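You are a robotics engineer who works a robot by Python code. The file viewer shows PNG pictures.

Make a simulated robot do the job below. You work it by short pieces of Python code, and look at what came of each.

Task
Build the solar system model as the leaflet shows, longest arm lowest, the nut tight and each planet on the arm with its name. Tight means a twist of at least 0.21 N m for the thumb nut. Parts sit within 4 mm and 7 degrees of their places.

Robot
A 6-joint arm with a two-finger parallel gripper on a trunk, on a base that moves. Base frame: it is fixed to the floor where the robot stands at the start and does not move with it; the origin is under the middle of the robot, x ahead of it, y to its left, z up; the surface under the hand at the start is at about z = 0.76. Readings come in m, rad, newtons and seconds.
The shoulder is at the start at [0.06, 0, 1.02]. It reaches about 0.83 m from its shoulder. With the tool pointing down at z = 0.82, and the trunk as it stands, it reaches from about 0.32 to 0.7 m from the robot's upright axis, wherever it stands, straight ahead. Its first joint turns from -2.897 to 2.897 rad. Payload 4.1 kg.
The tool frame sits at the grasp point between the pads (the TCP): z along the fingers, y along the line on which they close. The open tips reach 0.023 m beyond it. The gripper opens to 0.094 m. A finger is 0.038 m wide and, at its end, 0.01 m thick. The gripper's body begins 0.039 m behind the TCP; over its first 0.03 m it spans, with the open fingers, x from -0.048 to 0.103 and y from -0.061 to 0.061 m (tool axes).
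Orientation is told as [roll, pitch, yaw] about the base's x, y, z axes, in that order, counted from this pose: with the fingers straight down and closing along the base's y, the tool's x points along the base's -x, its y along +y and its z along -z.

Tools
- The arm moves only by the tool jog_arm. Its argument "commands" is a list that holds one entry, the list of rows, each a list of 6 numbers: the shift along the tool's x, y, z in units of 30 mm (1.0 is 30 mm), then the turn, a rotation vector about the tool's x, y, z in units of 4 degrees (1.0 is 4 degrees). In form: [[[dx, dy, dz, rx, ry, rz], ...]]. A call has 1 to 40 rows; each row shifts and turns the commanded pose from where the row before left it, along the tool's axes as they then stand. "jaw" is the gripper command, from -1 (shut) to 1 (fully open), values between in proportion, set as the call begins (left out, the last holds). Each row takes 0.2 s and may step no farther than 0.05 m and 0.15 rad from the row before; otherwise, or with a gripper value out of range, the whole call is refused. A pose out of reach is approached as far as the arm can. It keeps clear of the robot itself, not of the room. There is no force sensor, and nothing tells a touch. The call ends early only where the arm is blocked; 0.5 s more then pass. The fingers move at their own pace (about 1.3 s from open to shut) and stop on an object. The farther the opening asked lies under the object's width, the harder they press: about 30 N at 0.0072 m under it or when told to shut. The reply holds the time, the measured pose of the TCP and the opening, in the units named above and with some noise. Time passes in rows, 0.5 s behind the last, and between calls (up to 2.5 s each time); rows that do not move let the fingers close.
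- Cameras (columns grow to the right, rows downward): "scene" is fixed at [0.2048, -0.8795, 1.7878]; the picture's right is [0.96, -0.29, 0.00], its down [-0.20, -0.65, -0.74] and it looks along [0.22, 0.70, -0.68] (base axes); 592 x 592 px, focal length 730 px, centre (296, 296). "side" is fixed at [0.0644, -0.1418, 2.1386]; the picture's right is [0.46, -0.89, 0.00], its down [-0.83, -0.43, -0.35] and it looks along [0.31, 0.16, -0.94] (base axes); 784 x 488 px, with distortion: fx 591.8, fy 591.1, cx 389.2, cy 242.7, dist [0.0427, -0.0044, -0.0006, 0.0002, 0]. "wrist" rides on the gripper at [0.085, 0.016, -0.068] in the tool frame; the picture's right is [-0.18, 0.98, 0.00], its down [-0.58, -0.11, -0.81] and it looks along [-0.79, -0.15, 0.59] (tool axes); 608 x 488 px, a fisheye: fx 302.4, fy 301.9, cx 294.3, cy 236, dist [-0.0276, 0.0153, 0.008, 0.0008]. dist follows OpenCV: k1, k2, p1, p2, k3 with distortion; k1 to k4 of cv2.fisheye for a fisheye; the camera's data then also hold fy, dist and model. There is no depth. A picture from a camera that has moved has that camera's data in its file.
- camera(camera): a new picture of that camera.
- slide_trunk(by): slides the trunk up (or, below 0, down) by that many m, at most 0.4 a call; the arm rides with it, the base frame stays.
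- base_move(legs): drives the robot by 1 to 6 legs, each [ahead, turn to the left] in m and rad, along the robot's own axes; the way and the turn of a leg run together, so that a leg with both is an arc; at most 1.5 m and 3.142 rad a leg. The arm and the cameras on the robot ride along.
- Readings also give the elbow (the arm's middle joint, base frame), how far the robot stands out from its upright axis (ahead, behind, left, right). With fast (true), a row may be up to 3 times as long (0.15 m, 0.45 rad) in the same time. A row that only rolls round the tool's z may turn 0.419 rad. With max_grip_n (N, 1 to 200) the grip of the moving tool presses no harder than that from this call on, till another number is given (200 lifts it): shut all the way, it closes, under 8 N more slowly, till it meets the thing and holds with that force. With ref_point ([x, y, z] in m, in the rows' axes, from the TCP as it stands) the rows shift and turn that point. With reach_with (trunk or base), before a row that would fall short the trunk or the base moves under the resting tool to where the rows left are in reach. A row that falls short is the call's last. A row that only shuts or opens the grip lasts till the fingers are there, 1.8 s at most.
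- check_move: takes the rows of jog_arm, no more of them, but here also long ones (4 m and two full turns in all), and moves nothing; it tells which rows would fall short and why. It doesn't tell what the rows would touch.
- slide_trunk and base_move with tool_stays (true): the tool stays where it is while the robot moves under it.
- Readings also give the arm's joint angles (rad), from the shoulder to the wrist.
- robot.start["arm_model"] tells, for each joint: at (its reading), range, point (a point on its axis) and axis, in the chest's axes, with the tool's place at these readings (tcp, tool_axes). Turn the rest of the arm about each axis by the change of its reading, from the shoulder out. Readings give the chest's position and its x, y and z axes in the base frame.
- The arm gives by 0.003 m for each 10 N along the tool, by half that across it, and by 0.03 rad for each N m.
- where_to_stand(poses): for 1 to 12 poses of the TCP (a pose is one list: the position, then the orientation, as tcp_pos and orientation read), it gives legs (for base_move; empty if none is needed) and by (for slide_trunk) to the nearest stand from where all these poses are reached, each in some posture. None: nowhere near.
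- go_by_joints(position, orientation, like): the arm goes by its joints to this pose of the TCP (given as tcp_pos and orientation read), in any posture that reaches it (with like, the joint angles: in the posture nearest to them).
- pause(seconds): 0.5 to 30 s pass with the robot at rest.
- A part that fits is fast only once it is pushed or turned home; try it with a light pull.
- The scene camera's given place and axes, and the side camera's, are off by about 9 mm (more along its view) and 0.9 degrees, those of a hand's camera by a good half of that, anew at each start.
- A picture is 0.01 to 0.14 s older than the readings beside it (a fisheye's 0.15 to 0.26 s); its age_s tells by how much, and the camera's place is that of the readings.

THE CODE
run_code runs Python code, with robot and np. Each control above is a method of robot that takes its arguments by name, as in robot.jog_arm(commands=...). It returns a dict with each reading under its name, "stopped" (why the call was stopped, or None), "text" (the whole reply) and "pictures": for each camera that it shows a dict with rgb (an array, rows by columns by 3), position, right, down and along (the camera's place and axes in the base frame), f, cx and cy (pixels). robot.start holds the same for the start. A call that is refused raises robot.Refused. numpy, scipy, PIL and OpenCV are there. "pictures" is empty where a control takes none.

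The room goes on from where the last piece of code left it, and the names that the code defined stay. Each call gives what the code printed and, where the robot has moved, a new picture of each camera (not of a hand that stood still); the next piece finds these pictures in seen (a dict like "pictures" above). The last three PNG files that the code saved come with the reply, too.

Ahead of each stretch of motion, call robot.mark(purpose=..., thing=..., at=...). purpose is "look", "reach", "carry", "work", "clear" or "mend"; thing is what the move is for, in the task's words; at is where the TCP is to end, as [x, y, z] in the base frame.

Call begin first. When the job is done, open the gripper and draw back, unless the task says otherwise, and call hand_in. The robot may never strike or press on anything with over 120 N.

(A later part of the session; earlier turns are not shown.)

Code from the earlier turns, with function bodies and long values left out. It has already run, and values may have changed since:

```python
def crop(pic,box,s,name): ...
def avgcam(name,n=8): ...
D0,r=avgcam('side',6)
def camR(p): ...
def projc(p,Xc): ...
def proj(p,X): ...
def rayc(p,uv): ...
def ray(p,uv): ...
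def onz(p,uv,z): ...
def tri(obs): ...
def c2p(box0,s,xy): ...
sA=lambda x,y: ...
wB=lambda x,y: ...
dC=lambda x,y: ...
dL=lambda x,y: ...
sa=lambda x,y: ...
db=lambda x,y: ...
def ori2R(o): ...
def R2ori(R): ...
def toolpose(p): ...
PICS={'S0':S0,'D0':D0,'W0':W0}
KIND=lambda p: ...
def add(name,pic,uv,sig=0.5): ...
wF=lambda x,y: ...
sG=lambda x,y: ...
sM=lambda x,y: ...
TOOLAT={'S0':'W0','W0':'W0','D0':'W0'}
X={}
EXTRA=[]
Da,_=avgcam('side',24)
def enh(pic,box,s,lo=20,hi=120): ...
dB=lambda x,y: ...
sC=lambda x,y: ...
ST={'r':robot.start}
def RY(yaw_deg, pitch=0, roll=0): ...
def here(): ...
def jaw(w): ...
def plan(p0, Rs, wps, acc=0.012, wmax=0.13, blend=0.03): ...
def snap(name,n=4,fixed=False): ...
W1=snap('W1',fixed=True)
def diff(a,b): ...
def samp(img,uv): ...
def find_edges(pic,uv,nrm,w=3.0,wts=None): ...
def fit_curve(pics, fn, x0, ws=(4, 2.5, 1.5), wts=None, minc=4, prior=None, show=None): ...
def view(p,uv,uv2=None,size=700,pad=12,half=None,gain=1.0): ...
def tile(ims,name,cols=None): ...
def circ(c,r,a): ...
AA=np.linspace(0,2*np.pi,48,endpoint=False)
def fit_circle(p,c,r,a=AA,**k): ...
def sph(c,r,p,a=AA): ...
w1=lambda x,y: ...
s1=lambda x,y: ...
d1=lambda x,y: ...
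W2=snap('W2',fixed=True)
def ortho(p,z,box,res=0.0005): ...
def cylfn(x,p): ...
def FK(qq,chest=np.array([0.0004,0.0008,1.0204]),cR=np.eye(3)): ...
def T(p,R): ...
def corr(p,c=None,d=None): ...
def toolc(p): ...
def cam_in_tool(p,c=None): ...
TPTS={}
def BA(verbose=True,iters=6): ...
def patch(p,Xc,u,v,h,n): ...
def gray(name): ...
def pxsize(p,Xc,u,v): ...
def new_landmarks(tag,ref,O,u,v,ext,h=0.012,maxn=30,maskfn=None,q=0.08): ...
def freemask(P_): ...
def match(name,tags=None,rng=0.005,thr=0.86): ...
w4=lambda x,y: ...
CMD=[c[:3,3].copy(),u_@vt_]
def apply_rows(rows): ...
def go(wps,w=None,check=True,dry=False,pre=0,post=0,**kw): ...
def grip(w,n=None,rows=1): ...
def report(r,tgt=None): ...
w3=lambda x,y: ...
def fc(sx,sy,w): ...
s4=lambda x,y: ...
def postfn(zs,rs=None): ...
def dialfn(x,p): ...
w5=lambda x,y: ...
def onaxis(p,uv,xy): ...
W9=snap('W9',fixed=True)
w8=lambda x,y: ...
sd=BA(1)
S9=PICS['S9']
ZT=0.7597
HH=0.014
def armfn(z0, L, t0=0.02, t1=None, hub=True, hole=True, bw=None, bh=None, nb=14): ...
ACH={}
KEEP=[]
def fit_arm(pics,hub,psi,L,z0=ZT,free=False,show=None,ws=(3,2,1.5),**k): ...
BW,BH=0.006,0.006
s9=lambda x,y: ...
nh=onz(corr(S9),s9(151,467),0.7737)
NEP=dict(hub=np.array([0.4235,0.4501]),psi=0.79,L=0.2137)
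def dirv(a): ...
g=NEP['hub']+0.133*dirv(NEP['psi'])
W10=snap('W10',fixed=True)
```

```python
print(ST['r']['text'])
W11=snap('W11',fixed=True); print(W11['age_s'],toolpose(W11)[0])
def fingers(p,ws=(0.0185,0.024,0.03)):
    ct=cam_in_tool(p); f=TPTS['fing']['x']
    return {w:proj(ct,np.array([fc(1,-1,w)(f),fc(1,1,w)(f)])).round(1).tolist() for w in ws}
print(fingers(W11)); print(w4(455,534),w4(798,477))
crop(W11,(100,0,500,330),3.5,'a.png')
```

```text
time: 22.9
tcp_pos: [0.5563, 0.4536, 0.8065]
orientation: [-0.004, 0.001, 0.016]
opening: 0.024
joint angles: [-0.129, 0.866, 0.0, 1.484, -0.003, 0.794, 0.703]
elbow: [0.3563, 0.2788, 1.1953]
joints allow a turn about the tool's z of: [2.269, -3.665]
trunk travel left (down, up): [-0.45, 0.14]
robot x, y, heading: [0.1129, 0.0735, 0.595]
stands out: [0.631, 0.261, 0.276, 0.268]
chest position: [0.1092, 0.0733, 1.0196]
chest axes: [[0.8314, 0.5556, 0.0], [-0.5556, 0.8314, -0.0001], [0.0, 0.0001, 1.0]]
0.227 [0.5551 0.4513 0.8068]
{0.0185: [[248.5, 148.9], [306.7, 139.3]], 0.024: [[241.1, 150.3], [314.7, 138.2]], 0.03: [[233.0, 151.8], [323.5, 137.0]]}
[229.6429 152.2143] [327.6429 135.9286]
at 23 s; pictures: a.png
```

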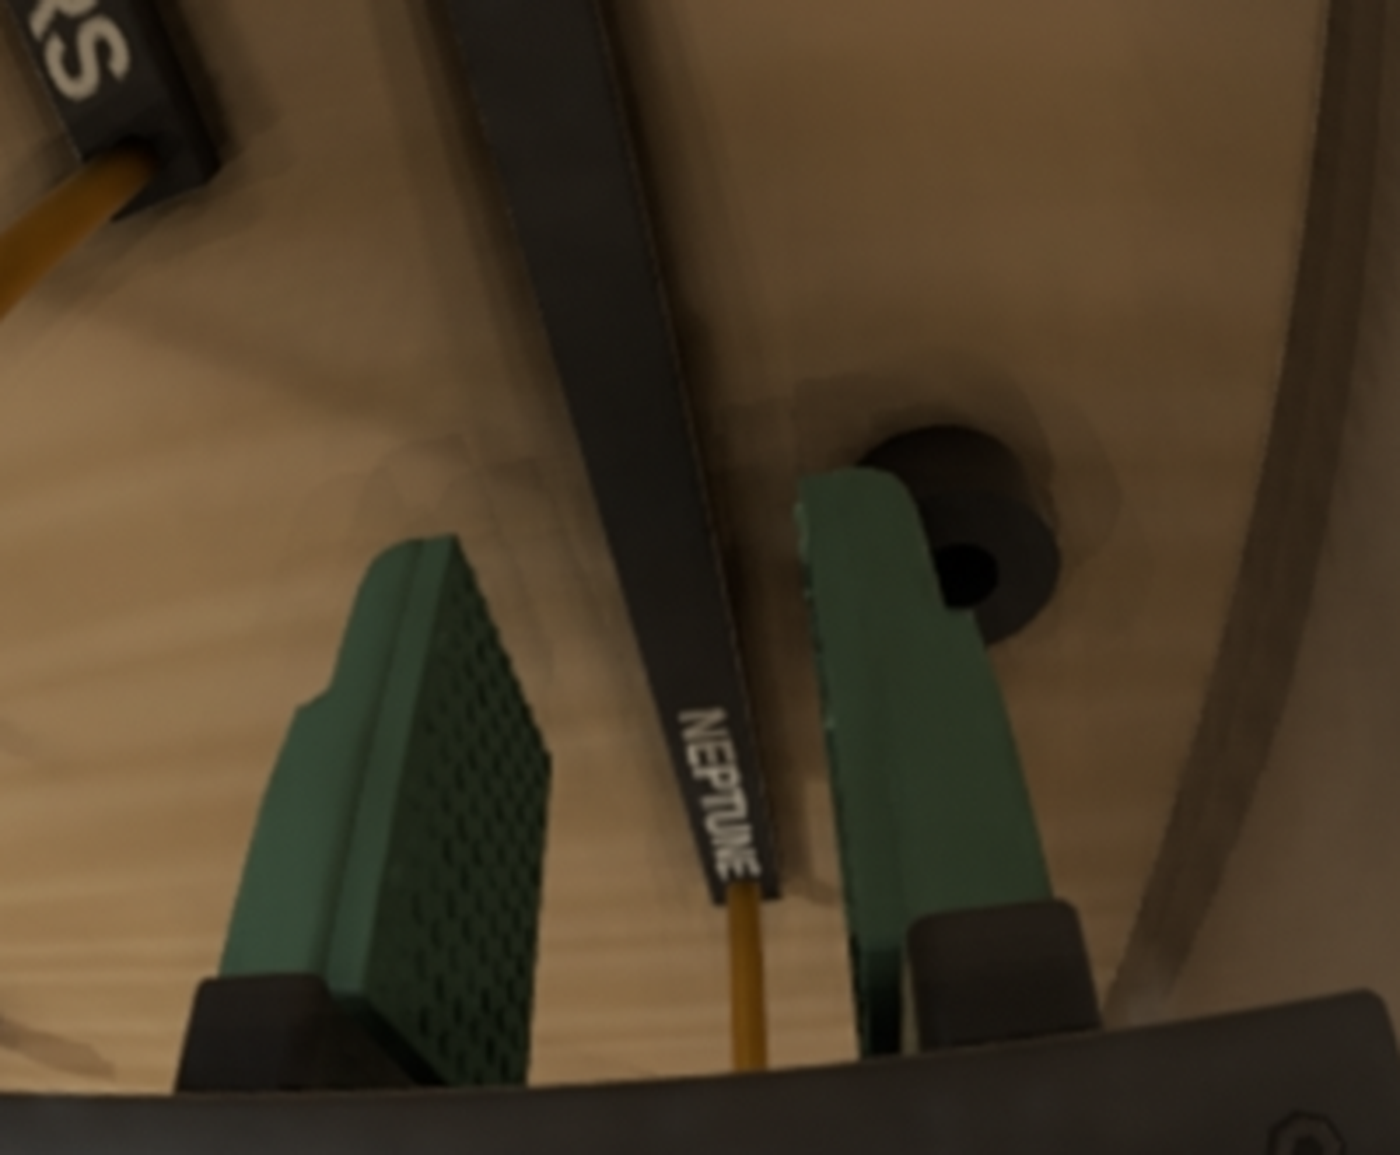

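```python
del PICS['W11']; W10['opening']=0.0325
add('neppinb','W10',w4(743,884),0.8)
add('marspin','W10',(21.5,166.5),1); add('marspin','S9',s9(389,354),0.6); add('marspin','D0',dL(252,586),0.7)
add('marspinb','W10',w4(135,160),1.5); add('marspinb','D0',dL(275,640),0.8)
EXTRA.append((('marspin','marspinb'),lambda a,b:(a-b)[:2]/0.0007))
c_,rr,q_=fit_circle(W10,onz(corr(W10),w4(966,572),0.7737),0.0051,a=np.linspace(-0.6,3.6,20),minc=1); print(c_,rr,q_); add('sathub','W10',proj(corr(W10),c_),0.4)
print(match('W10')); sd=BA(0); print(W10['dpose']*1000,X['marspin'],X['sathub'],X['neppinb'])
tp,tR=toolc(W10); print(tp,np.degrees(R2ori(tR)))
fn=armfn(ZT,0.2137,t0=0.075,t1=0.205,hub=False,nb=24); KEEP.append(fn)
x,q_=fit_curve([W10,W9],fn,[0.4235,0.4501,np.radians(0.79)/10,0.0062,0.006],wts=(0.6,0.6,0.3),minc=1.5,prior=[0.0001,0.01,0.01,0.01,0.01],show='a.png'); print(x,np.degrees(x[2]*10),q_)
print(fit_arm([W10],NEP['hub'],0.79,0.2137,t0=0.075,t1=0.205,hub=False,nb=24))
print('wall',[onz(corr(W10),w4(*xy),0.76) for xy in ((1325,20),(1280,400),(1190,750))])
crop(W10,(0,110,90,200),10,'b.png')
```

```text
[0.5606 0.4861 0.7737] 0.0051368759859555775 (0.08, 19)
5
[ 0.4657  0.2048  0.3795 -0.6761 -0.7619  1.7931] [0.4938 0.4089 0.8328] [0.5616 0.4864 0.7734] [0.6365 0.4525 0.765 ]
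[0.5556 0.4515 0.8072] [-0.1801  0.0203  1.1163]
[0.4235 0.4503 0.0012 0.0069 0.0068] 0.7143390123569124 (0.2, 78)
Traceback (most recent call last):
  File "code30", line 12, in <module>
    print(fit_arm([W10],NEP['hub'],0.79,0.2137,t0=0.075,t1=0.205,hub=False,nb=24))
          ~~~~~~~^^^^^^^^^^^^^^^^^^^^^^^^^^^^^^^^^^^^^^^^^^^^^^^^^^^^^^^^^^^^^^^^
TypeError: fit_arm() got multiple values for argument 'hub'
at 23 s; pictures: a.png
```

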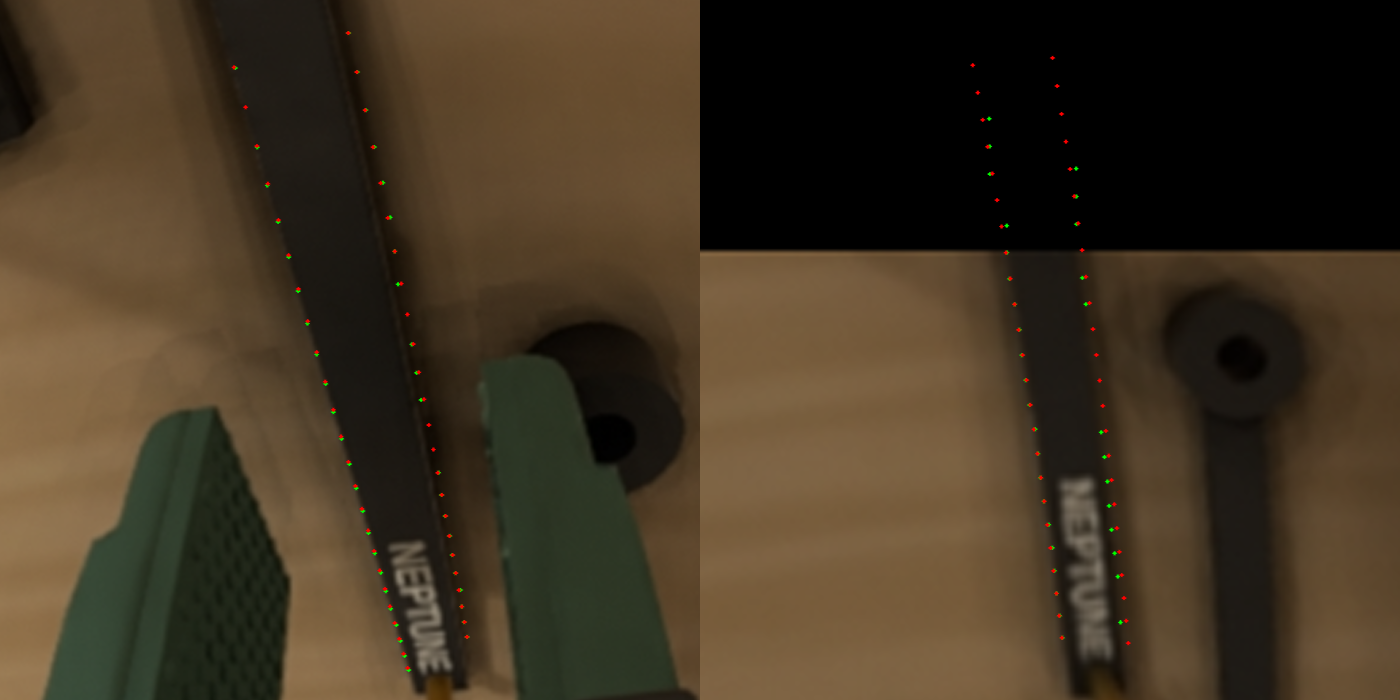

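```python
r=go([((0.5568,0.4518,0.783),RY(0.55),0.01)],pre=1,post=2,w=0.0185)
W11=snap('W11',fixed=True); crop(W11,(100,0,500,330),3.5,'a.png')
```

```text
t 24.5 pos [0.5555 0.4528 0.7964] ori [ 1.3  -0.66  0.62] open 0.0207 | err mm [-1.27  0.98 13.44] deg [ 1.31 -0.65  0.08] q [-0.127, 0.888, 0.0, 1.485, 0.016, 0.745, 0.693] chest z 1.0196
at 25 s; pictures: scene, wrist, side, a.png
```

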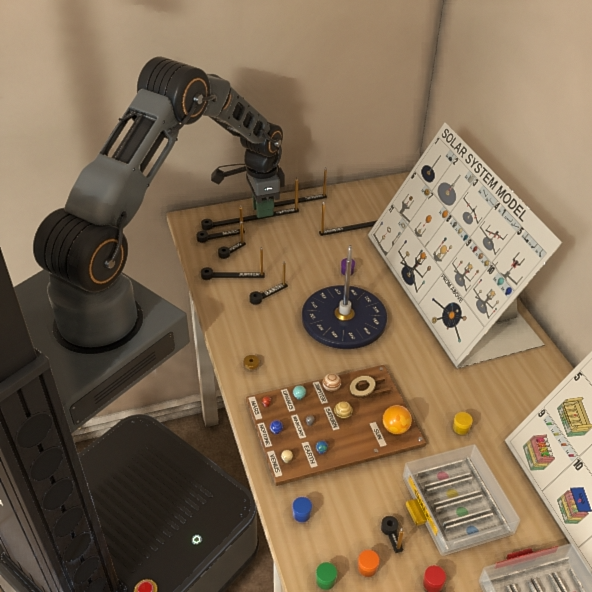

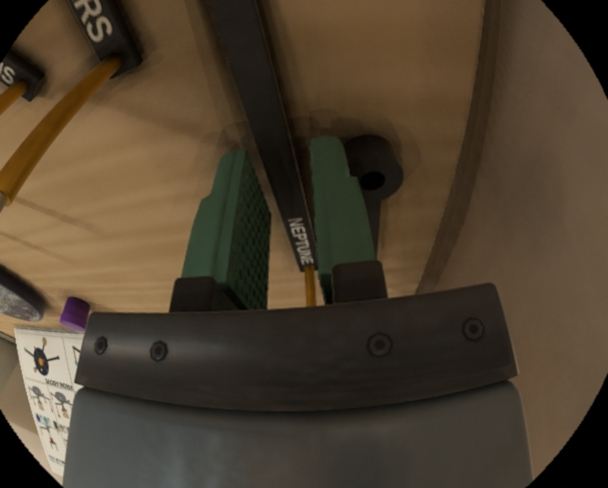

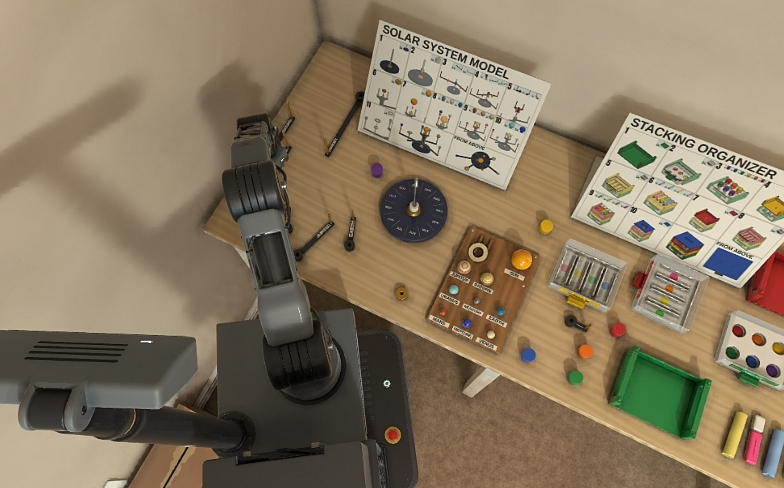

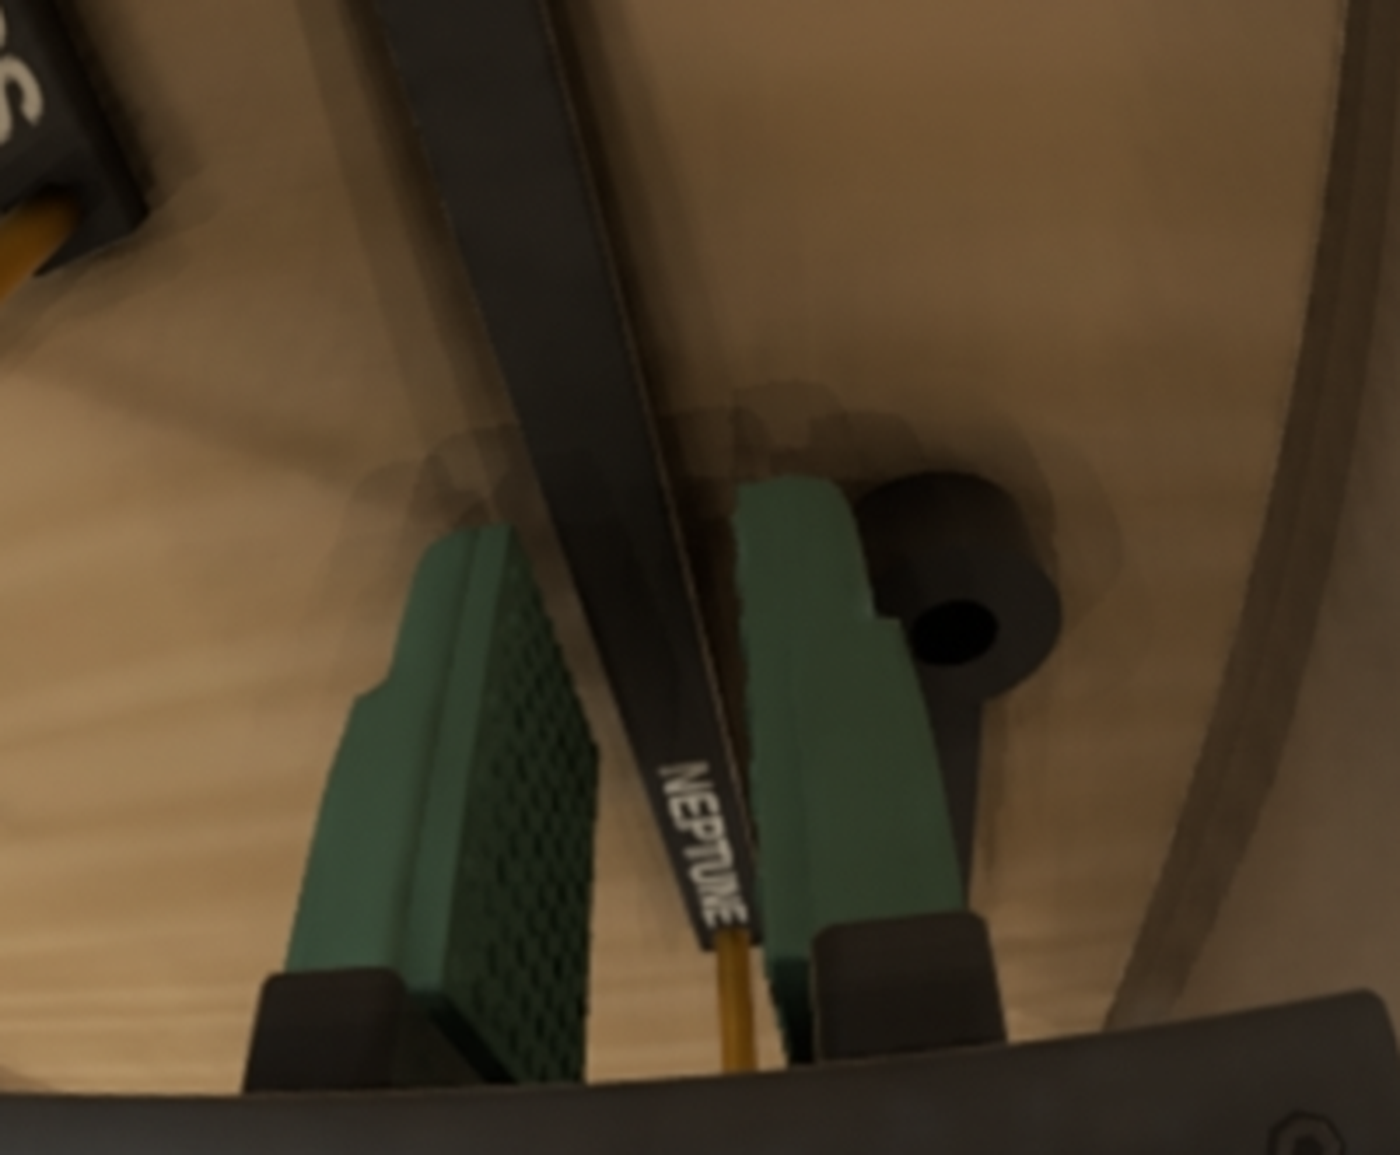

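```python
robot.mark(purpose='mend',thing='Neptune arm',at=[0.5565,0.4503,0.80])
r=go([((0.5568,0.4505,0.800),None,0.01)],post=2,w=0.017,max_grip_n=200)
W12=snap('W12',fixed=True); crop(W12,(100,0,500,330),3.5,'a.png')
print(match('W12'))
c_,rr,q_=fit_circle(W12,(0.5616,0.4864,0.7734),0.0051,a=np.linspace(-0.6,3.6,20),minc=1); print(c_,rr,q_)
```

```text
t 25.6 pos [0.5565 0.4496 0.8015] ori [-0.29 -0.08  0.75] open 0.0170 | err mm [-0.3  -0.93  1.5 ] deg [-0.29 -0.08  0.2 ] q [-0.127, 0.876, 0.0, 1.484, -0.009, 0.784, 0.709] chest z 1.0193
3
[0.5625 0.4865 0.7734] 0.005177448904088812 (0.06, 20)
at 26 s; pictures: scene, wrist, side, a.png
```

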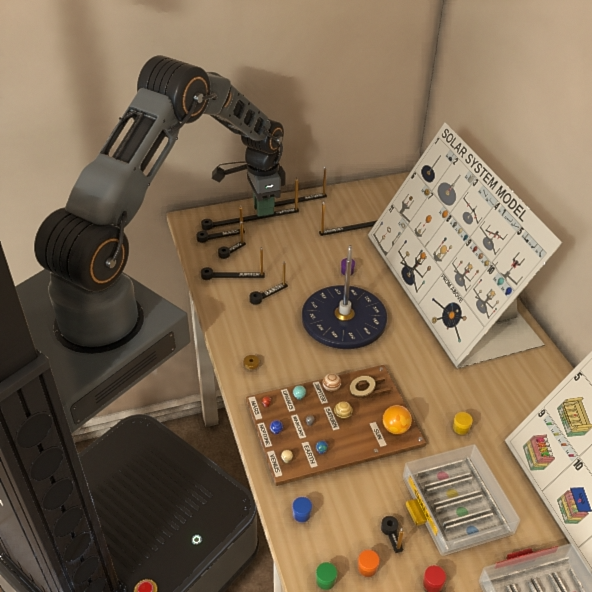

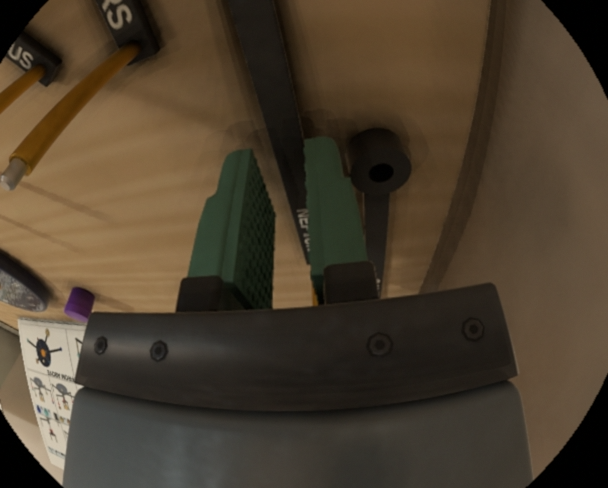

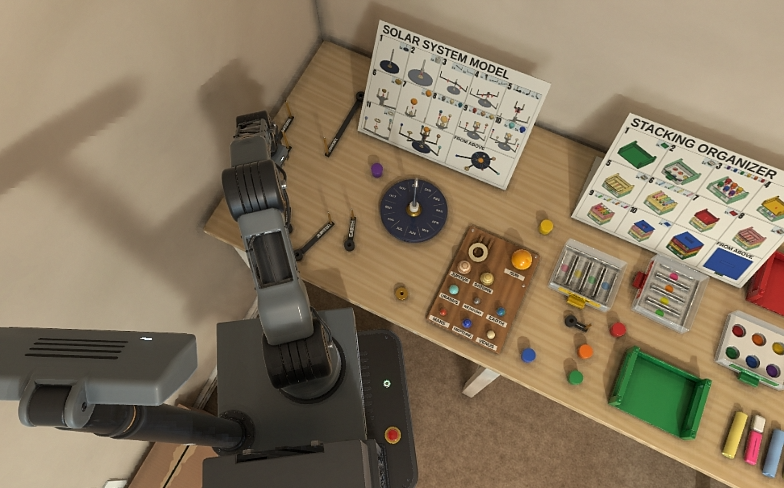

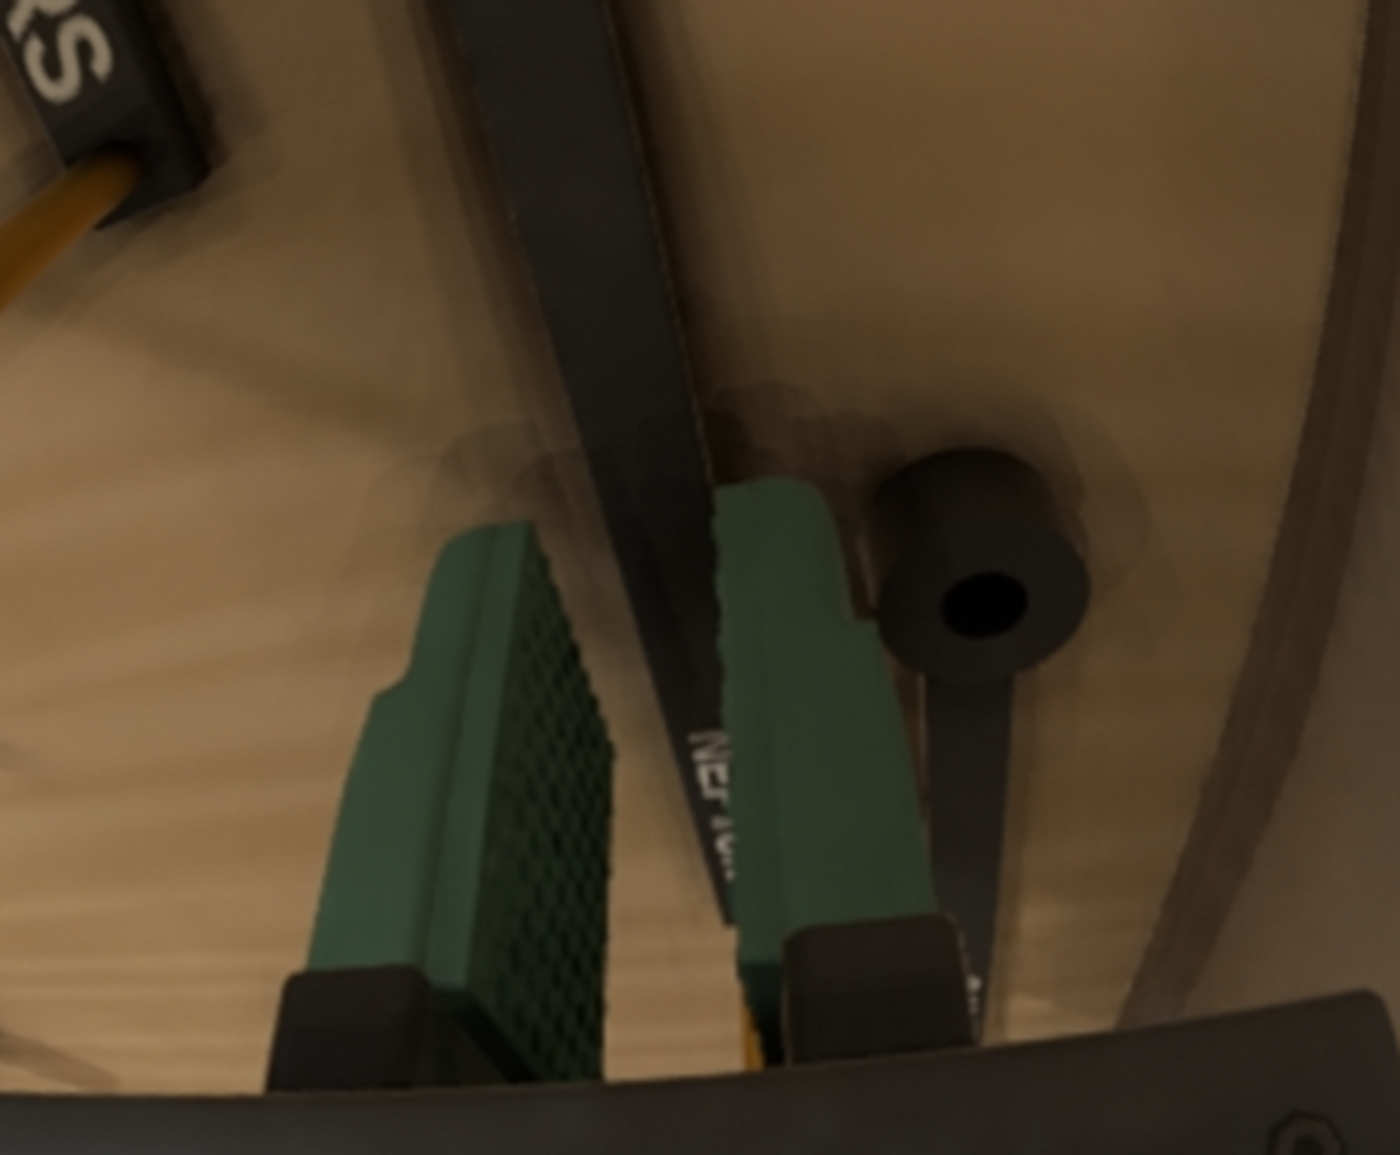

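```python
add('sathub','W12',proj(corr(W12),c_),0.4); sd=BA(0); tp,tR=toolc(W12); print(tp,np.degrees(R2ori(tR)))
for xy in ((458,30),(512,215),(575,420),(608,30),(652,215),(697,410)):
    Pw=onz(corr(W12),w4(*xy),0.766); print(Pw,tR.T@(Pw-tp))
im,G=ortho(W12,0.766,(0.50,0.56,0.435,0.47),0.0001); pr=im.astype(float).mean((0,2)); ys=G[0,:,1]
print([(round(y,4),round(v,1)) for y,v in zip(ys[::5],pr[::5])])
```

```text
[0.5564 0.4496 0.8013] [-0.3598 -0.0966  0.8942]
[0.4916 0.4436 0.766 ] [ 0.0649 -0.0048  0.0352]
[0.5109 0.4438 0.766 ] [ 0.0456 -0.0049  0.0352]
[0.5353 0.4443 0.766 ] [ 0.0212 -0.0047  0.0353]
[0.4946 0.4561 0.766 ] [0.0617 0.0077 0.0351]
[0.5135 0.4565 0.766 ] [0.0428 0.0078 0.0351]
[0.5364 0.4571 0.766 ] [0.0199 0.0081 0.0352]
[(np.float64(0.4699), np.float64(53.4)), (np.float64(0.4694), np.float64(53.7)), (np.float64(0.4689), np.float64(53.7)), (np.float64(0.4684), np.float64(53.7)), (np.float64(0.4679), np.float64(53.5)), (np.float64(0.4674), np.float64(53.3)), (np.float64(0.4669), np.float64(53.0)), (np.float64(0.4664), np.float64(52.8)), (np.float64(0.4659), np.float64(52.0)), (np.float64(0.4654), np.float64(51.1)), (np.float64(0.4649), np.float64(49.8)), (np.float64(0.4644), np.float64(48.5)), (np.float64(0.4639), np.float64(47.3)), (np.float64(0.4634), np.float64(46.0)), (np.float64(0.4629), np.float64(44.8)), (np.float64(0.4624), np.float64(43.4)), (np.float64(0.4619), np.float64(41.4)), (np.float64(0.4614), np.float64(38.9)), (np.float64(0.4609), np.float64(36.4)), (np.float64(0.4604), np.float64(34.1)), (np.float64(0.4599), np.float64(32.1)), (np.float64(0.4594), np.float64(30.2)), (np.float64(0.4589), np.float64(28.1)), (np.float64(0.4584), np.float64(25.6)), (np.float64(0.4579), np.float64(22.8)), (np.float64(0.4574), np.float64(22.8)), (np.float64(0.4569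), np.float64(25.4)), (np.float64(0.4564), np.float64(21.4)), (np.float64(0.4559), np.float64(18.8)), (np.float64(0.4554), np.float64(19.9)), (np.float64(0.4549), np.float64(20.2)), (np.float64(0.4544), np.float64(20.5)), (np.float64(0.4539), np.float64(20.7)), (np.float64(0.4534), np.float64(20.9)), (np.float64(0.4529), np.float64(21.0)), (np.float64(0.4524), np.float64(21.2)), (np.float64(0.4519), np.float64(21.4)), (np.float64(0.4514), np.float64(21.4)), (np.float64(0.4509), np.float64(21.6)), (np.float64(0.4504), np.float64(21.8)), (np.float64(0.4499), np.float64(21.9)), (np.float64(0.4494), np.float64(21.9)), (np.float64(0.4489), np.float64(21.8)), (np.float64(0.4484), np.float64(21.7)), (np.float64(0.4479), np.float64(21.7)), (np.float64(0.4474), np.float64(21.8)), (np.float64(0.4469), np.float64(21.9)), (np.float64(0.4464), np.float64(22.2)), (np.float64(0.4459), np.float64(22.3)), (np.float64(0.4454), np.float64(22.3)), (np.float64(0.4449), np.float64(23.6)), (np.float64(0.4444), np.float64(28.9)), (np.float64(0.4439), np.float64(36.0)), (np.float64(0.4434), np.float64(36.5)), (np.float64(0.4429), np.float64(36.0)), (np.float64(0.4424), np.float64(37.7)), (np.float64(0.4419), np.float64(39.3)), (np.float64(0.4414), np.float64(41.6)), (np.float64(0.4409), np.float64(44.2)), (np.float64(0.4404), np.float64(44.7)), (np.float64(0.4399), np.float64(45.0)), (np.float64(0.4394), np.float64(47.8)), (np.float64(0.4389), np.float64(51.9)), (np.float64(0.4384), np.float64(54.2)), (np.float64(0.4379), np.float64(55.8)), (np.float64(0.4374), np.float64(56.8)), (np.float64(0.4369), np.float64(56.0)), (np.float64(0.4364), np.float64(53.5)), (np.float64(0.4359), np.float64(52.4)), (np.float64(0.4354), np.float64(53.9))]
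at 26 s; pictures: none, as the robot has not moved
```

```python
BW=0.0063
robot.mark(purpose='reach',thing='Neptune arm',at=[0.5565,0.451,0.784])
r=go([((0.5568,0.4514,0.7945),RY(0.7),0.006,0.002),((0.5568,0.4514,0.7895),None,0.006)],post=1)
if here()[0][2]<0.793:
    r=go([((0.5568,0.4514,0.7835),None,0.005)],post=2)
W13=snap('W13',fixed=True); crop(W13,(100,0,500,330),3.5,'a.png')
```

```text
t 26.6 pos [0.5558 0.4519 0.7908] ori [-0.38 -0.01  0.8 ] open 0.0170 | err mm [-0.96  0.54  1.33] deg [-0.38 -0.02  0.1 ] q [-0.129, 0.899, 0.0, 1.48, -0.009, 0.764, 0.712] chest z 1.0193
t 27.5 pos [0.5562 0.4525 0.7844] ori [-0.17 -0.08  0.83] open 0.0170 | err mm [-0.58  1.13  0.87] deg [-0.17 -0.08  0.13] q [-0.131, 0.915, 0.0, 1.471, -0.009, 0.757, 0.712] chest z 1.0193
at 28 s; pictures: scene, wrist, side, a.png
```

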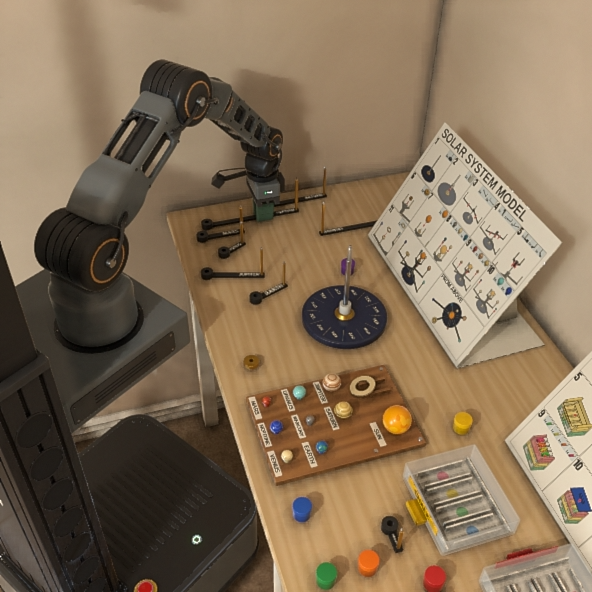

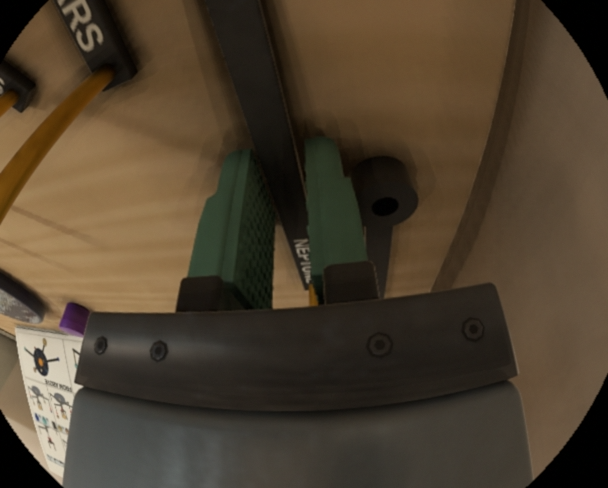

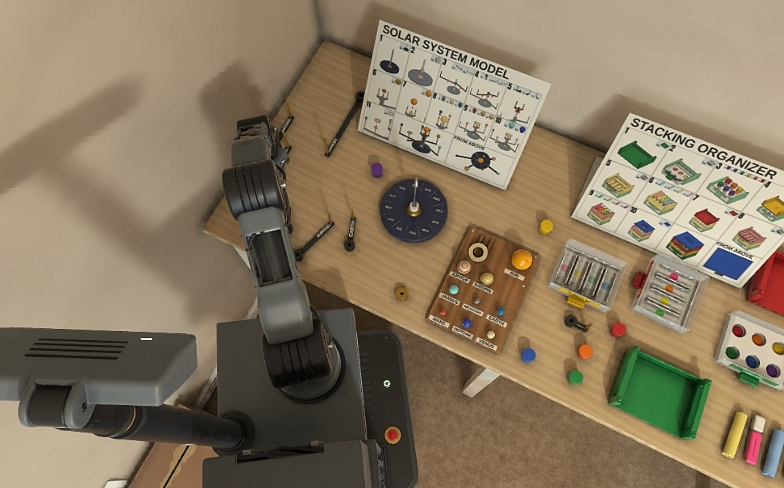

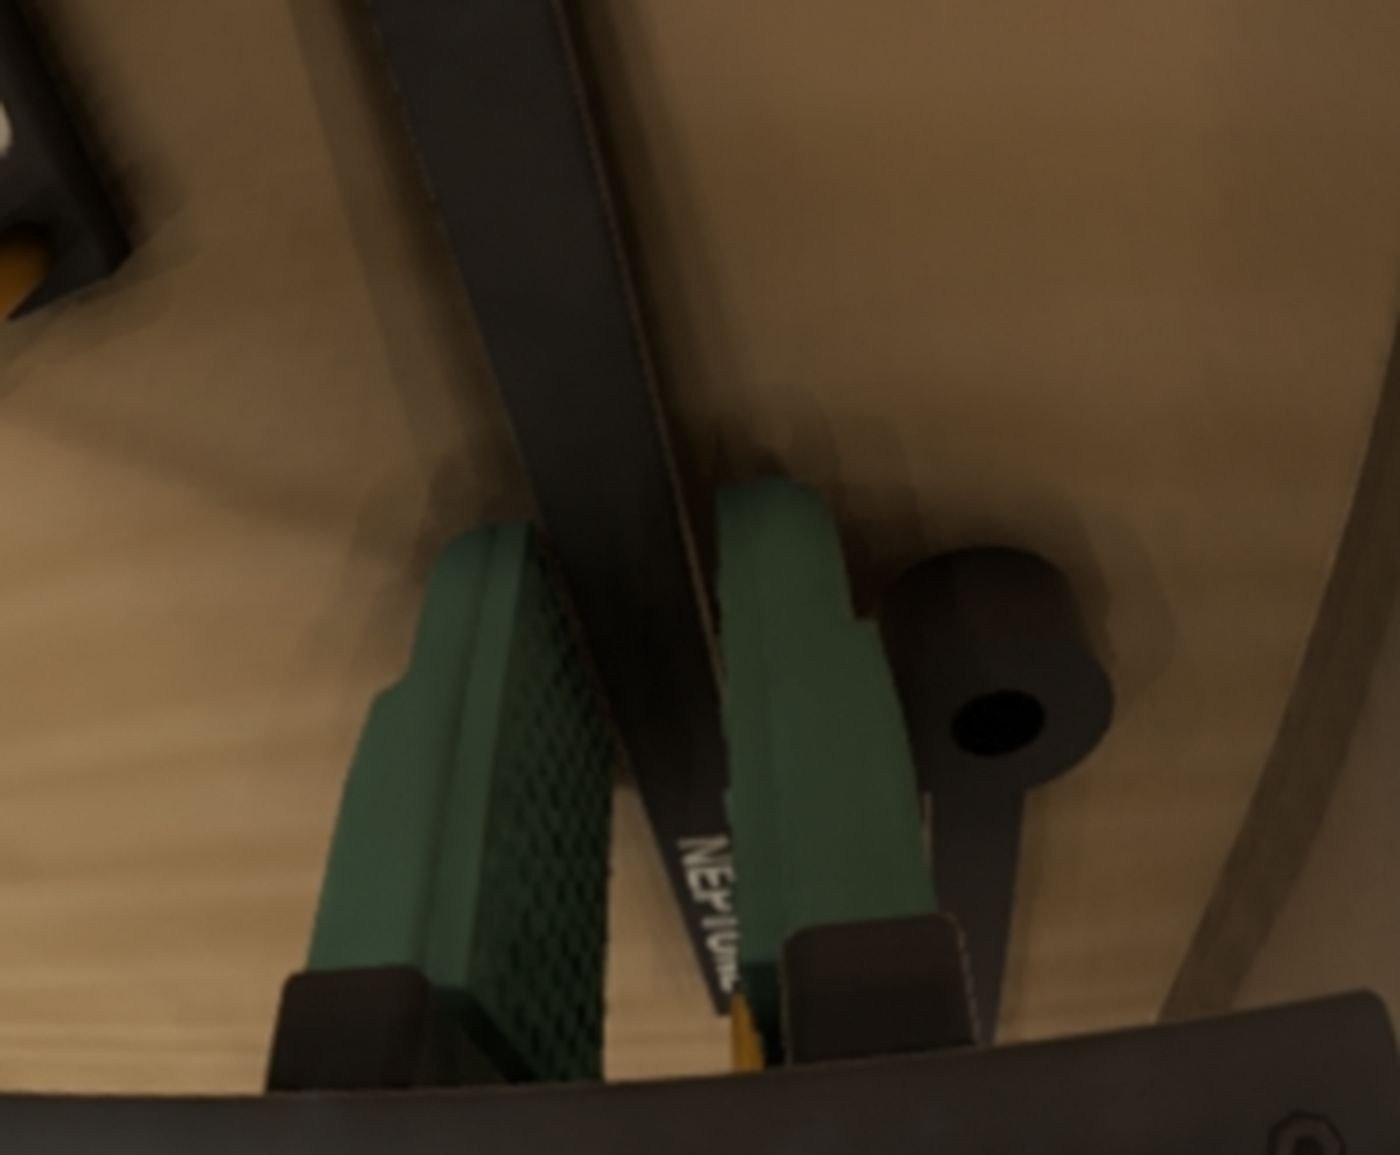

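```python
r=grip(0.0078)
W14=snap('W14',n=8,fixed=True); crop(W14,(100,0,500,330),3.5,'a.png')
for n_ in ('W13','W14'):
    P_=PICS[n_]; c_,rr,q_=fit_circle(P_,(0.5616,0.4864,0.7734),0.0051,minc=1); add('sathub',n_,proj(corr(P_),c_),0.3); print(c_,rr,q_,match(n_))
sd=BA(0); tp,tR=toolc(W14); print(tp,np.degrees(R2ori(tR)),X['sathub'])
S14=PICS['S14']
for ps in ([S9],[S14]): print('nep',fit_arm(ps,NEP['hub'],0.79,0.2137,t1=0.06,nb=6))
print('nep side',fit_arm([Da],NEP['hub'],0.79,0.2137),'sat side',fit_arm([Da],X['sathub'],0.8,0.156),'sat scene',fit_arm([S9],X['sathub'],0.8,0.156))
```

```text
t 28.4 pos [0.5577 0.4525 0.784 ] ori [-0.3  -0.15  0.83] open 0.0123 | err mm [0.9  1.08 0.51] deg [-0.3  -0.15  0.13] q [-0.129, 0.916, 0.0, 1.47, -0.009, 0.759, 0.71] chest z 1.0193
[0.5634 0.4877 0.7734] 0.005193033159367062 (0.1, 48) 4
[0.5632 0.4878 0.7734] 0.005130775698180344 (0.09, 48) 6
[0.5574 0.4519 0.7837] [-0.3903 -0.1777  0.8054] [0.5619 0.4869 0.7739]
nep (array([ 0.4233,  0.4504, -0.0369]), (0.14, 40))
nep (array([ 0.4234,  0.4507, -0.0518]), (0.11, 40))
nep side (array([0.4226, 0.4501, 0.7882]), (0.12, 58)) sat side (array([0.5618, 0.487 , 0.8636]), (0.11, 60)) sat scene (array([0.5623, 0.4876, 0.9786]), (0.15, 53))
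at 28 s; pictures: scene, wrist, side, a.png
```

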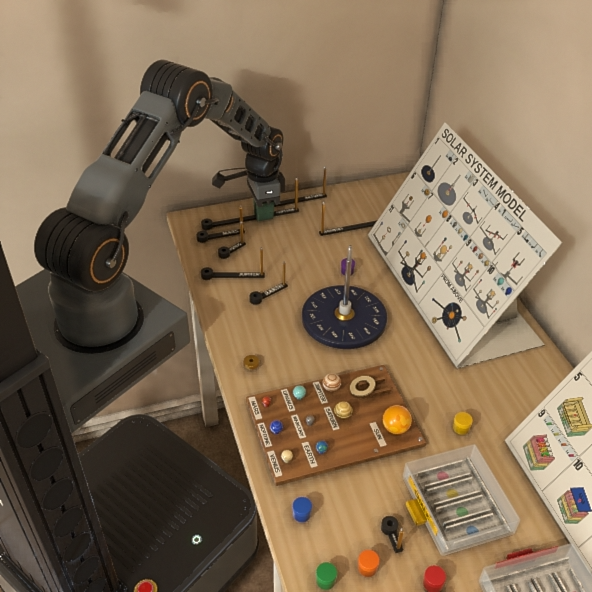

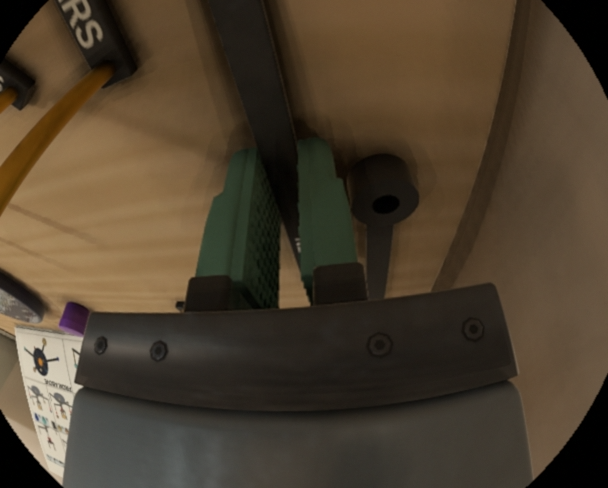

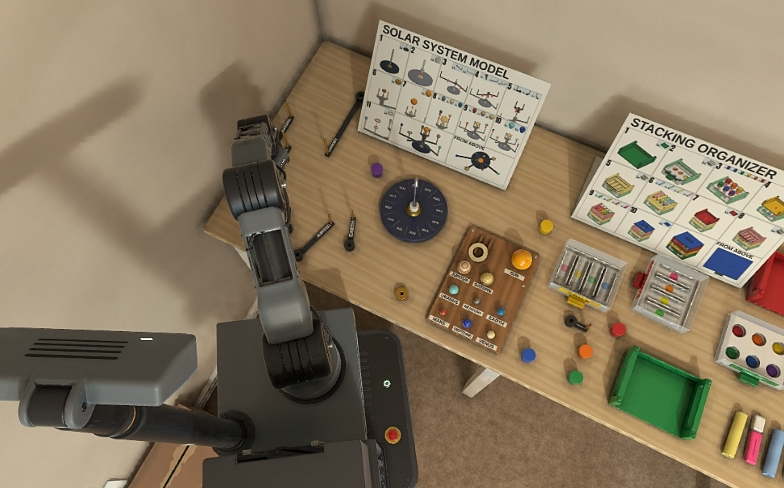

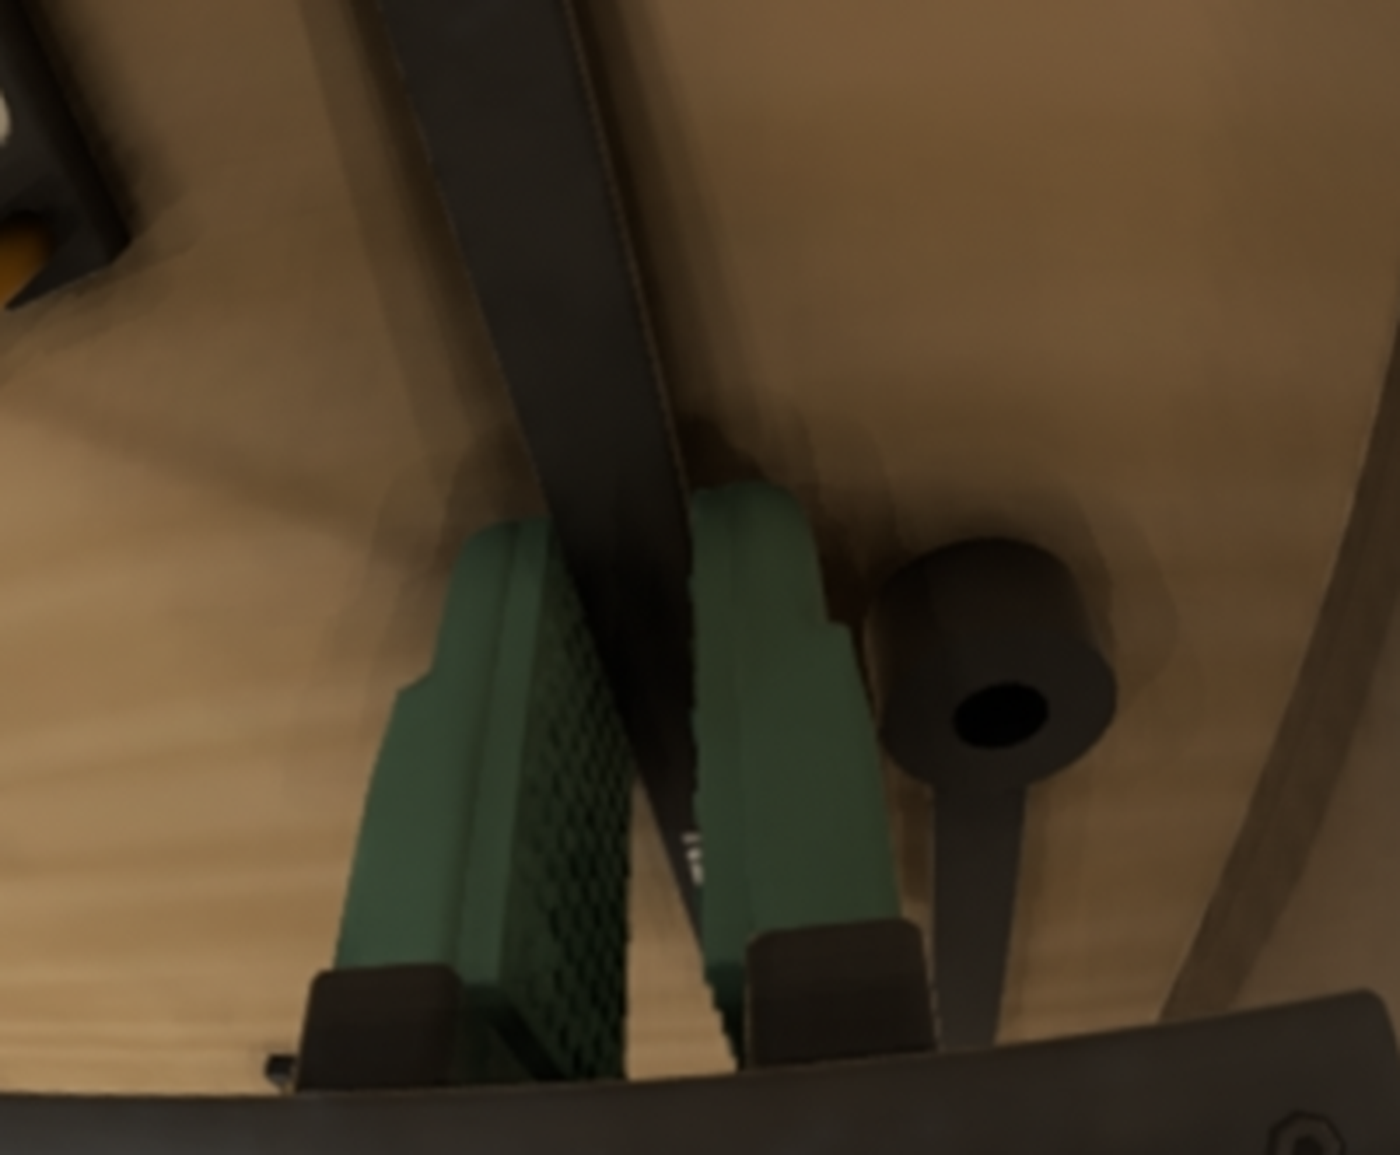

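```python
POST=np.array([0.6233,0.0801])
HUBX=0.1346; TH=-63
g=POST+HUBX*dirv(TH); print(g)
robot.mark(purpose='carry',thing='Neptune arm',at=[*g,0.826])
r=go([((0.5568,0.4514,0.89),None,0.025),((0.585,0.33,0.99),RY(-12),0.04,0.06),((*g,0.992),RY(TH),0.04,0.012),((*g,0.978),None,0.012)],post=3)
W15=snap('W15',n=6,fixed=True); crop(W15,(0,0,608,330),2.5,'a.png'); crop(PICS['S15'],(300,190,430,350),7,'b.png'); crop(PICS['D15'],(370,140,490,260),8,'c.png')
```

```text
[ 0.6844 -0.0398]
t 33.5 pos [ 0.6841 -0.0414  0.9797] ori [  0.24  -0.29 -62.97] open 0.0122 | err mm [-0.32 -1.53  1.66] deg [-0.14 -0.35  0.03] q [0.862, 0.644, 0.0, 1.307, -0.002, 1.185, 0.827] chest z 1.0193
at 34 s; pictures: scene, wrist, side, a.png, b.png, c.png
```

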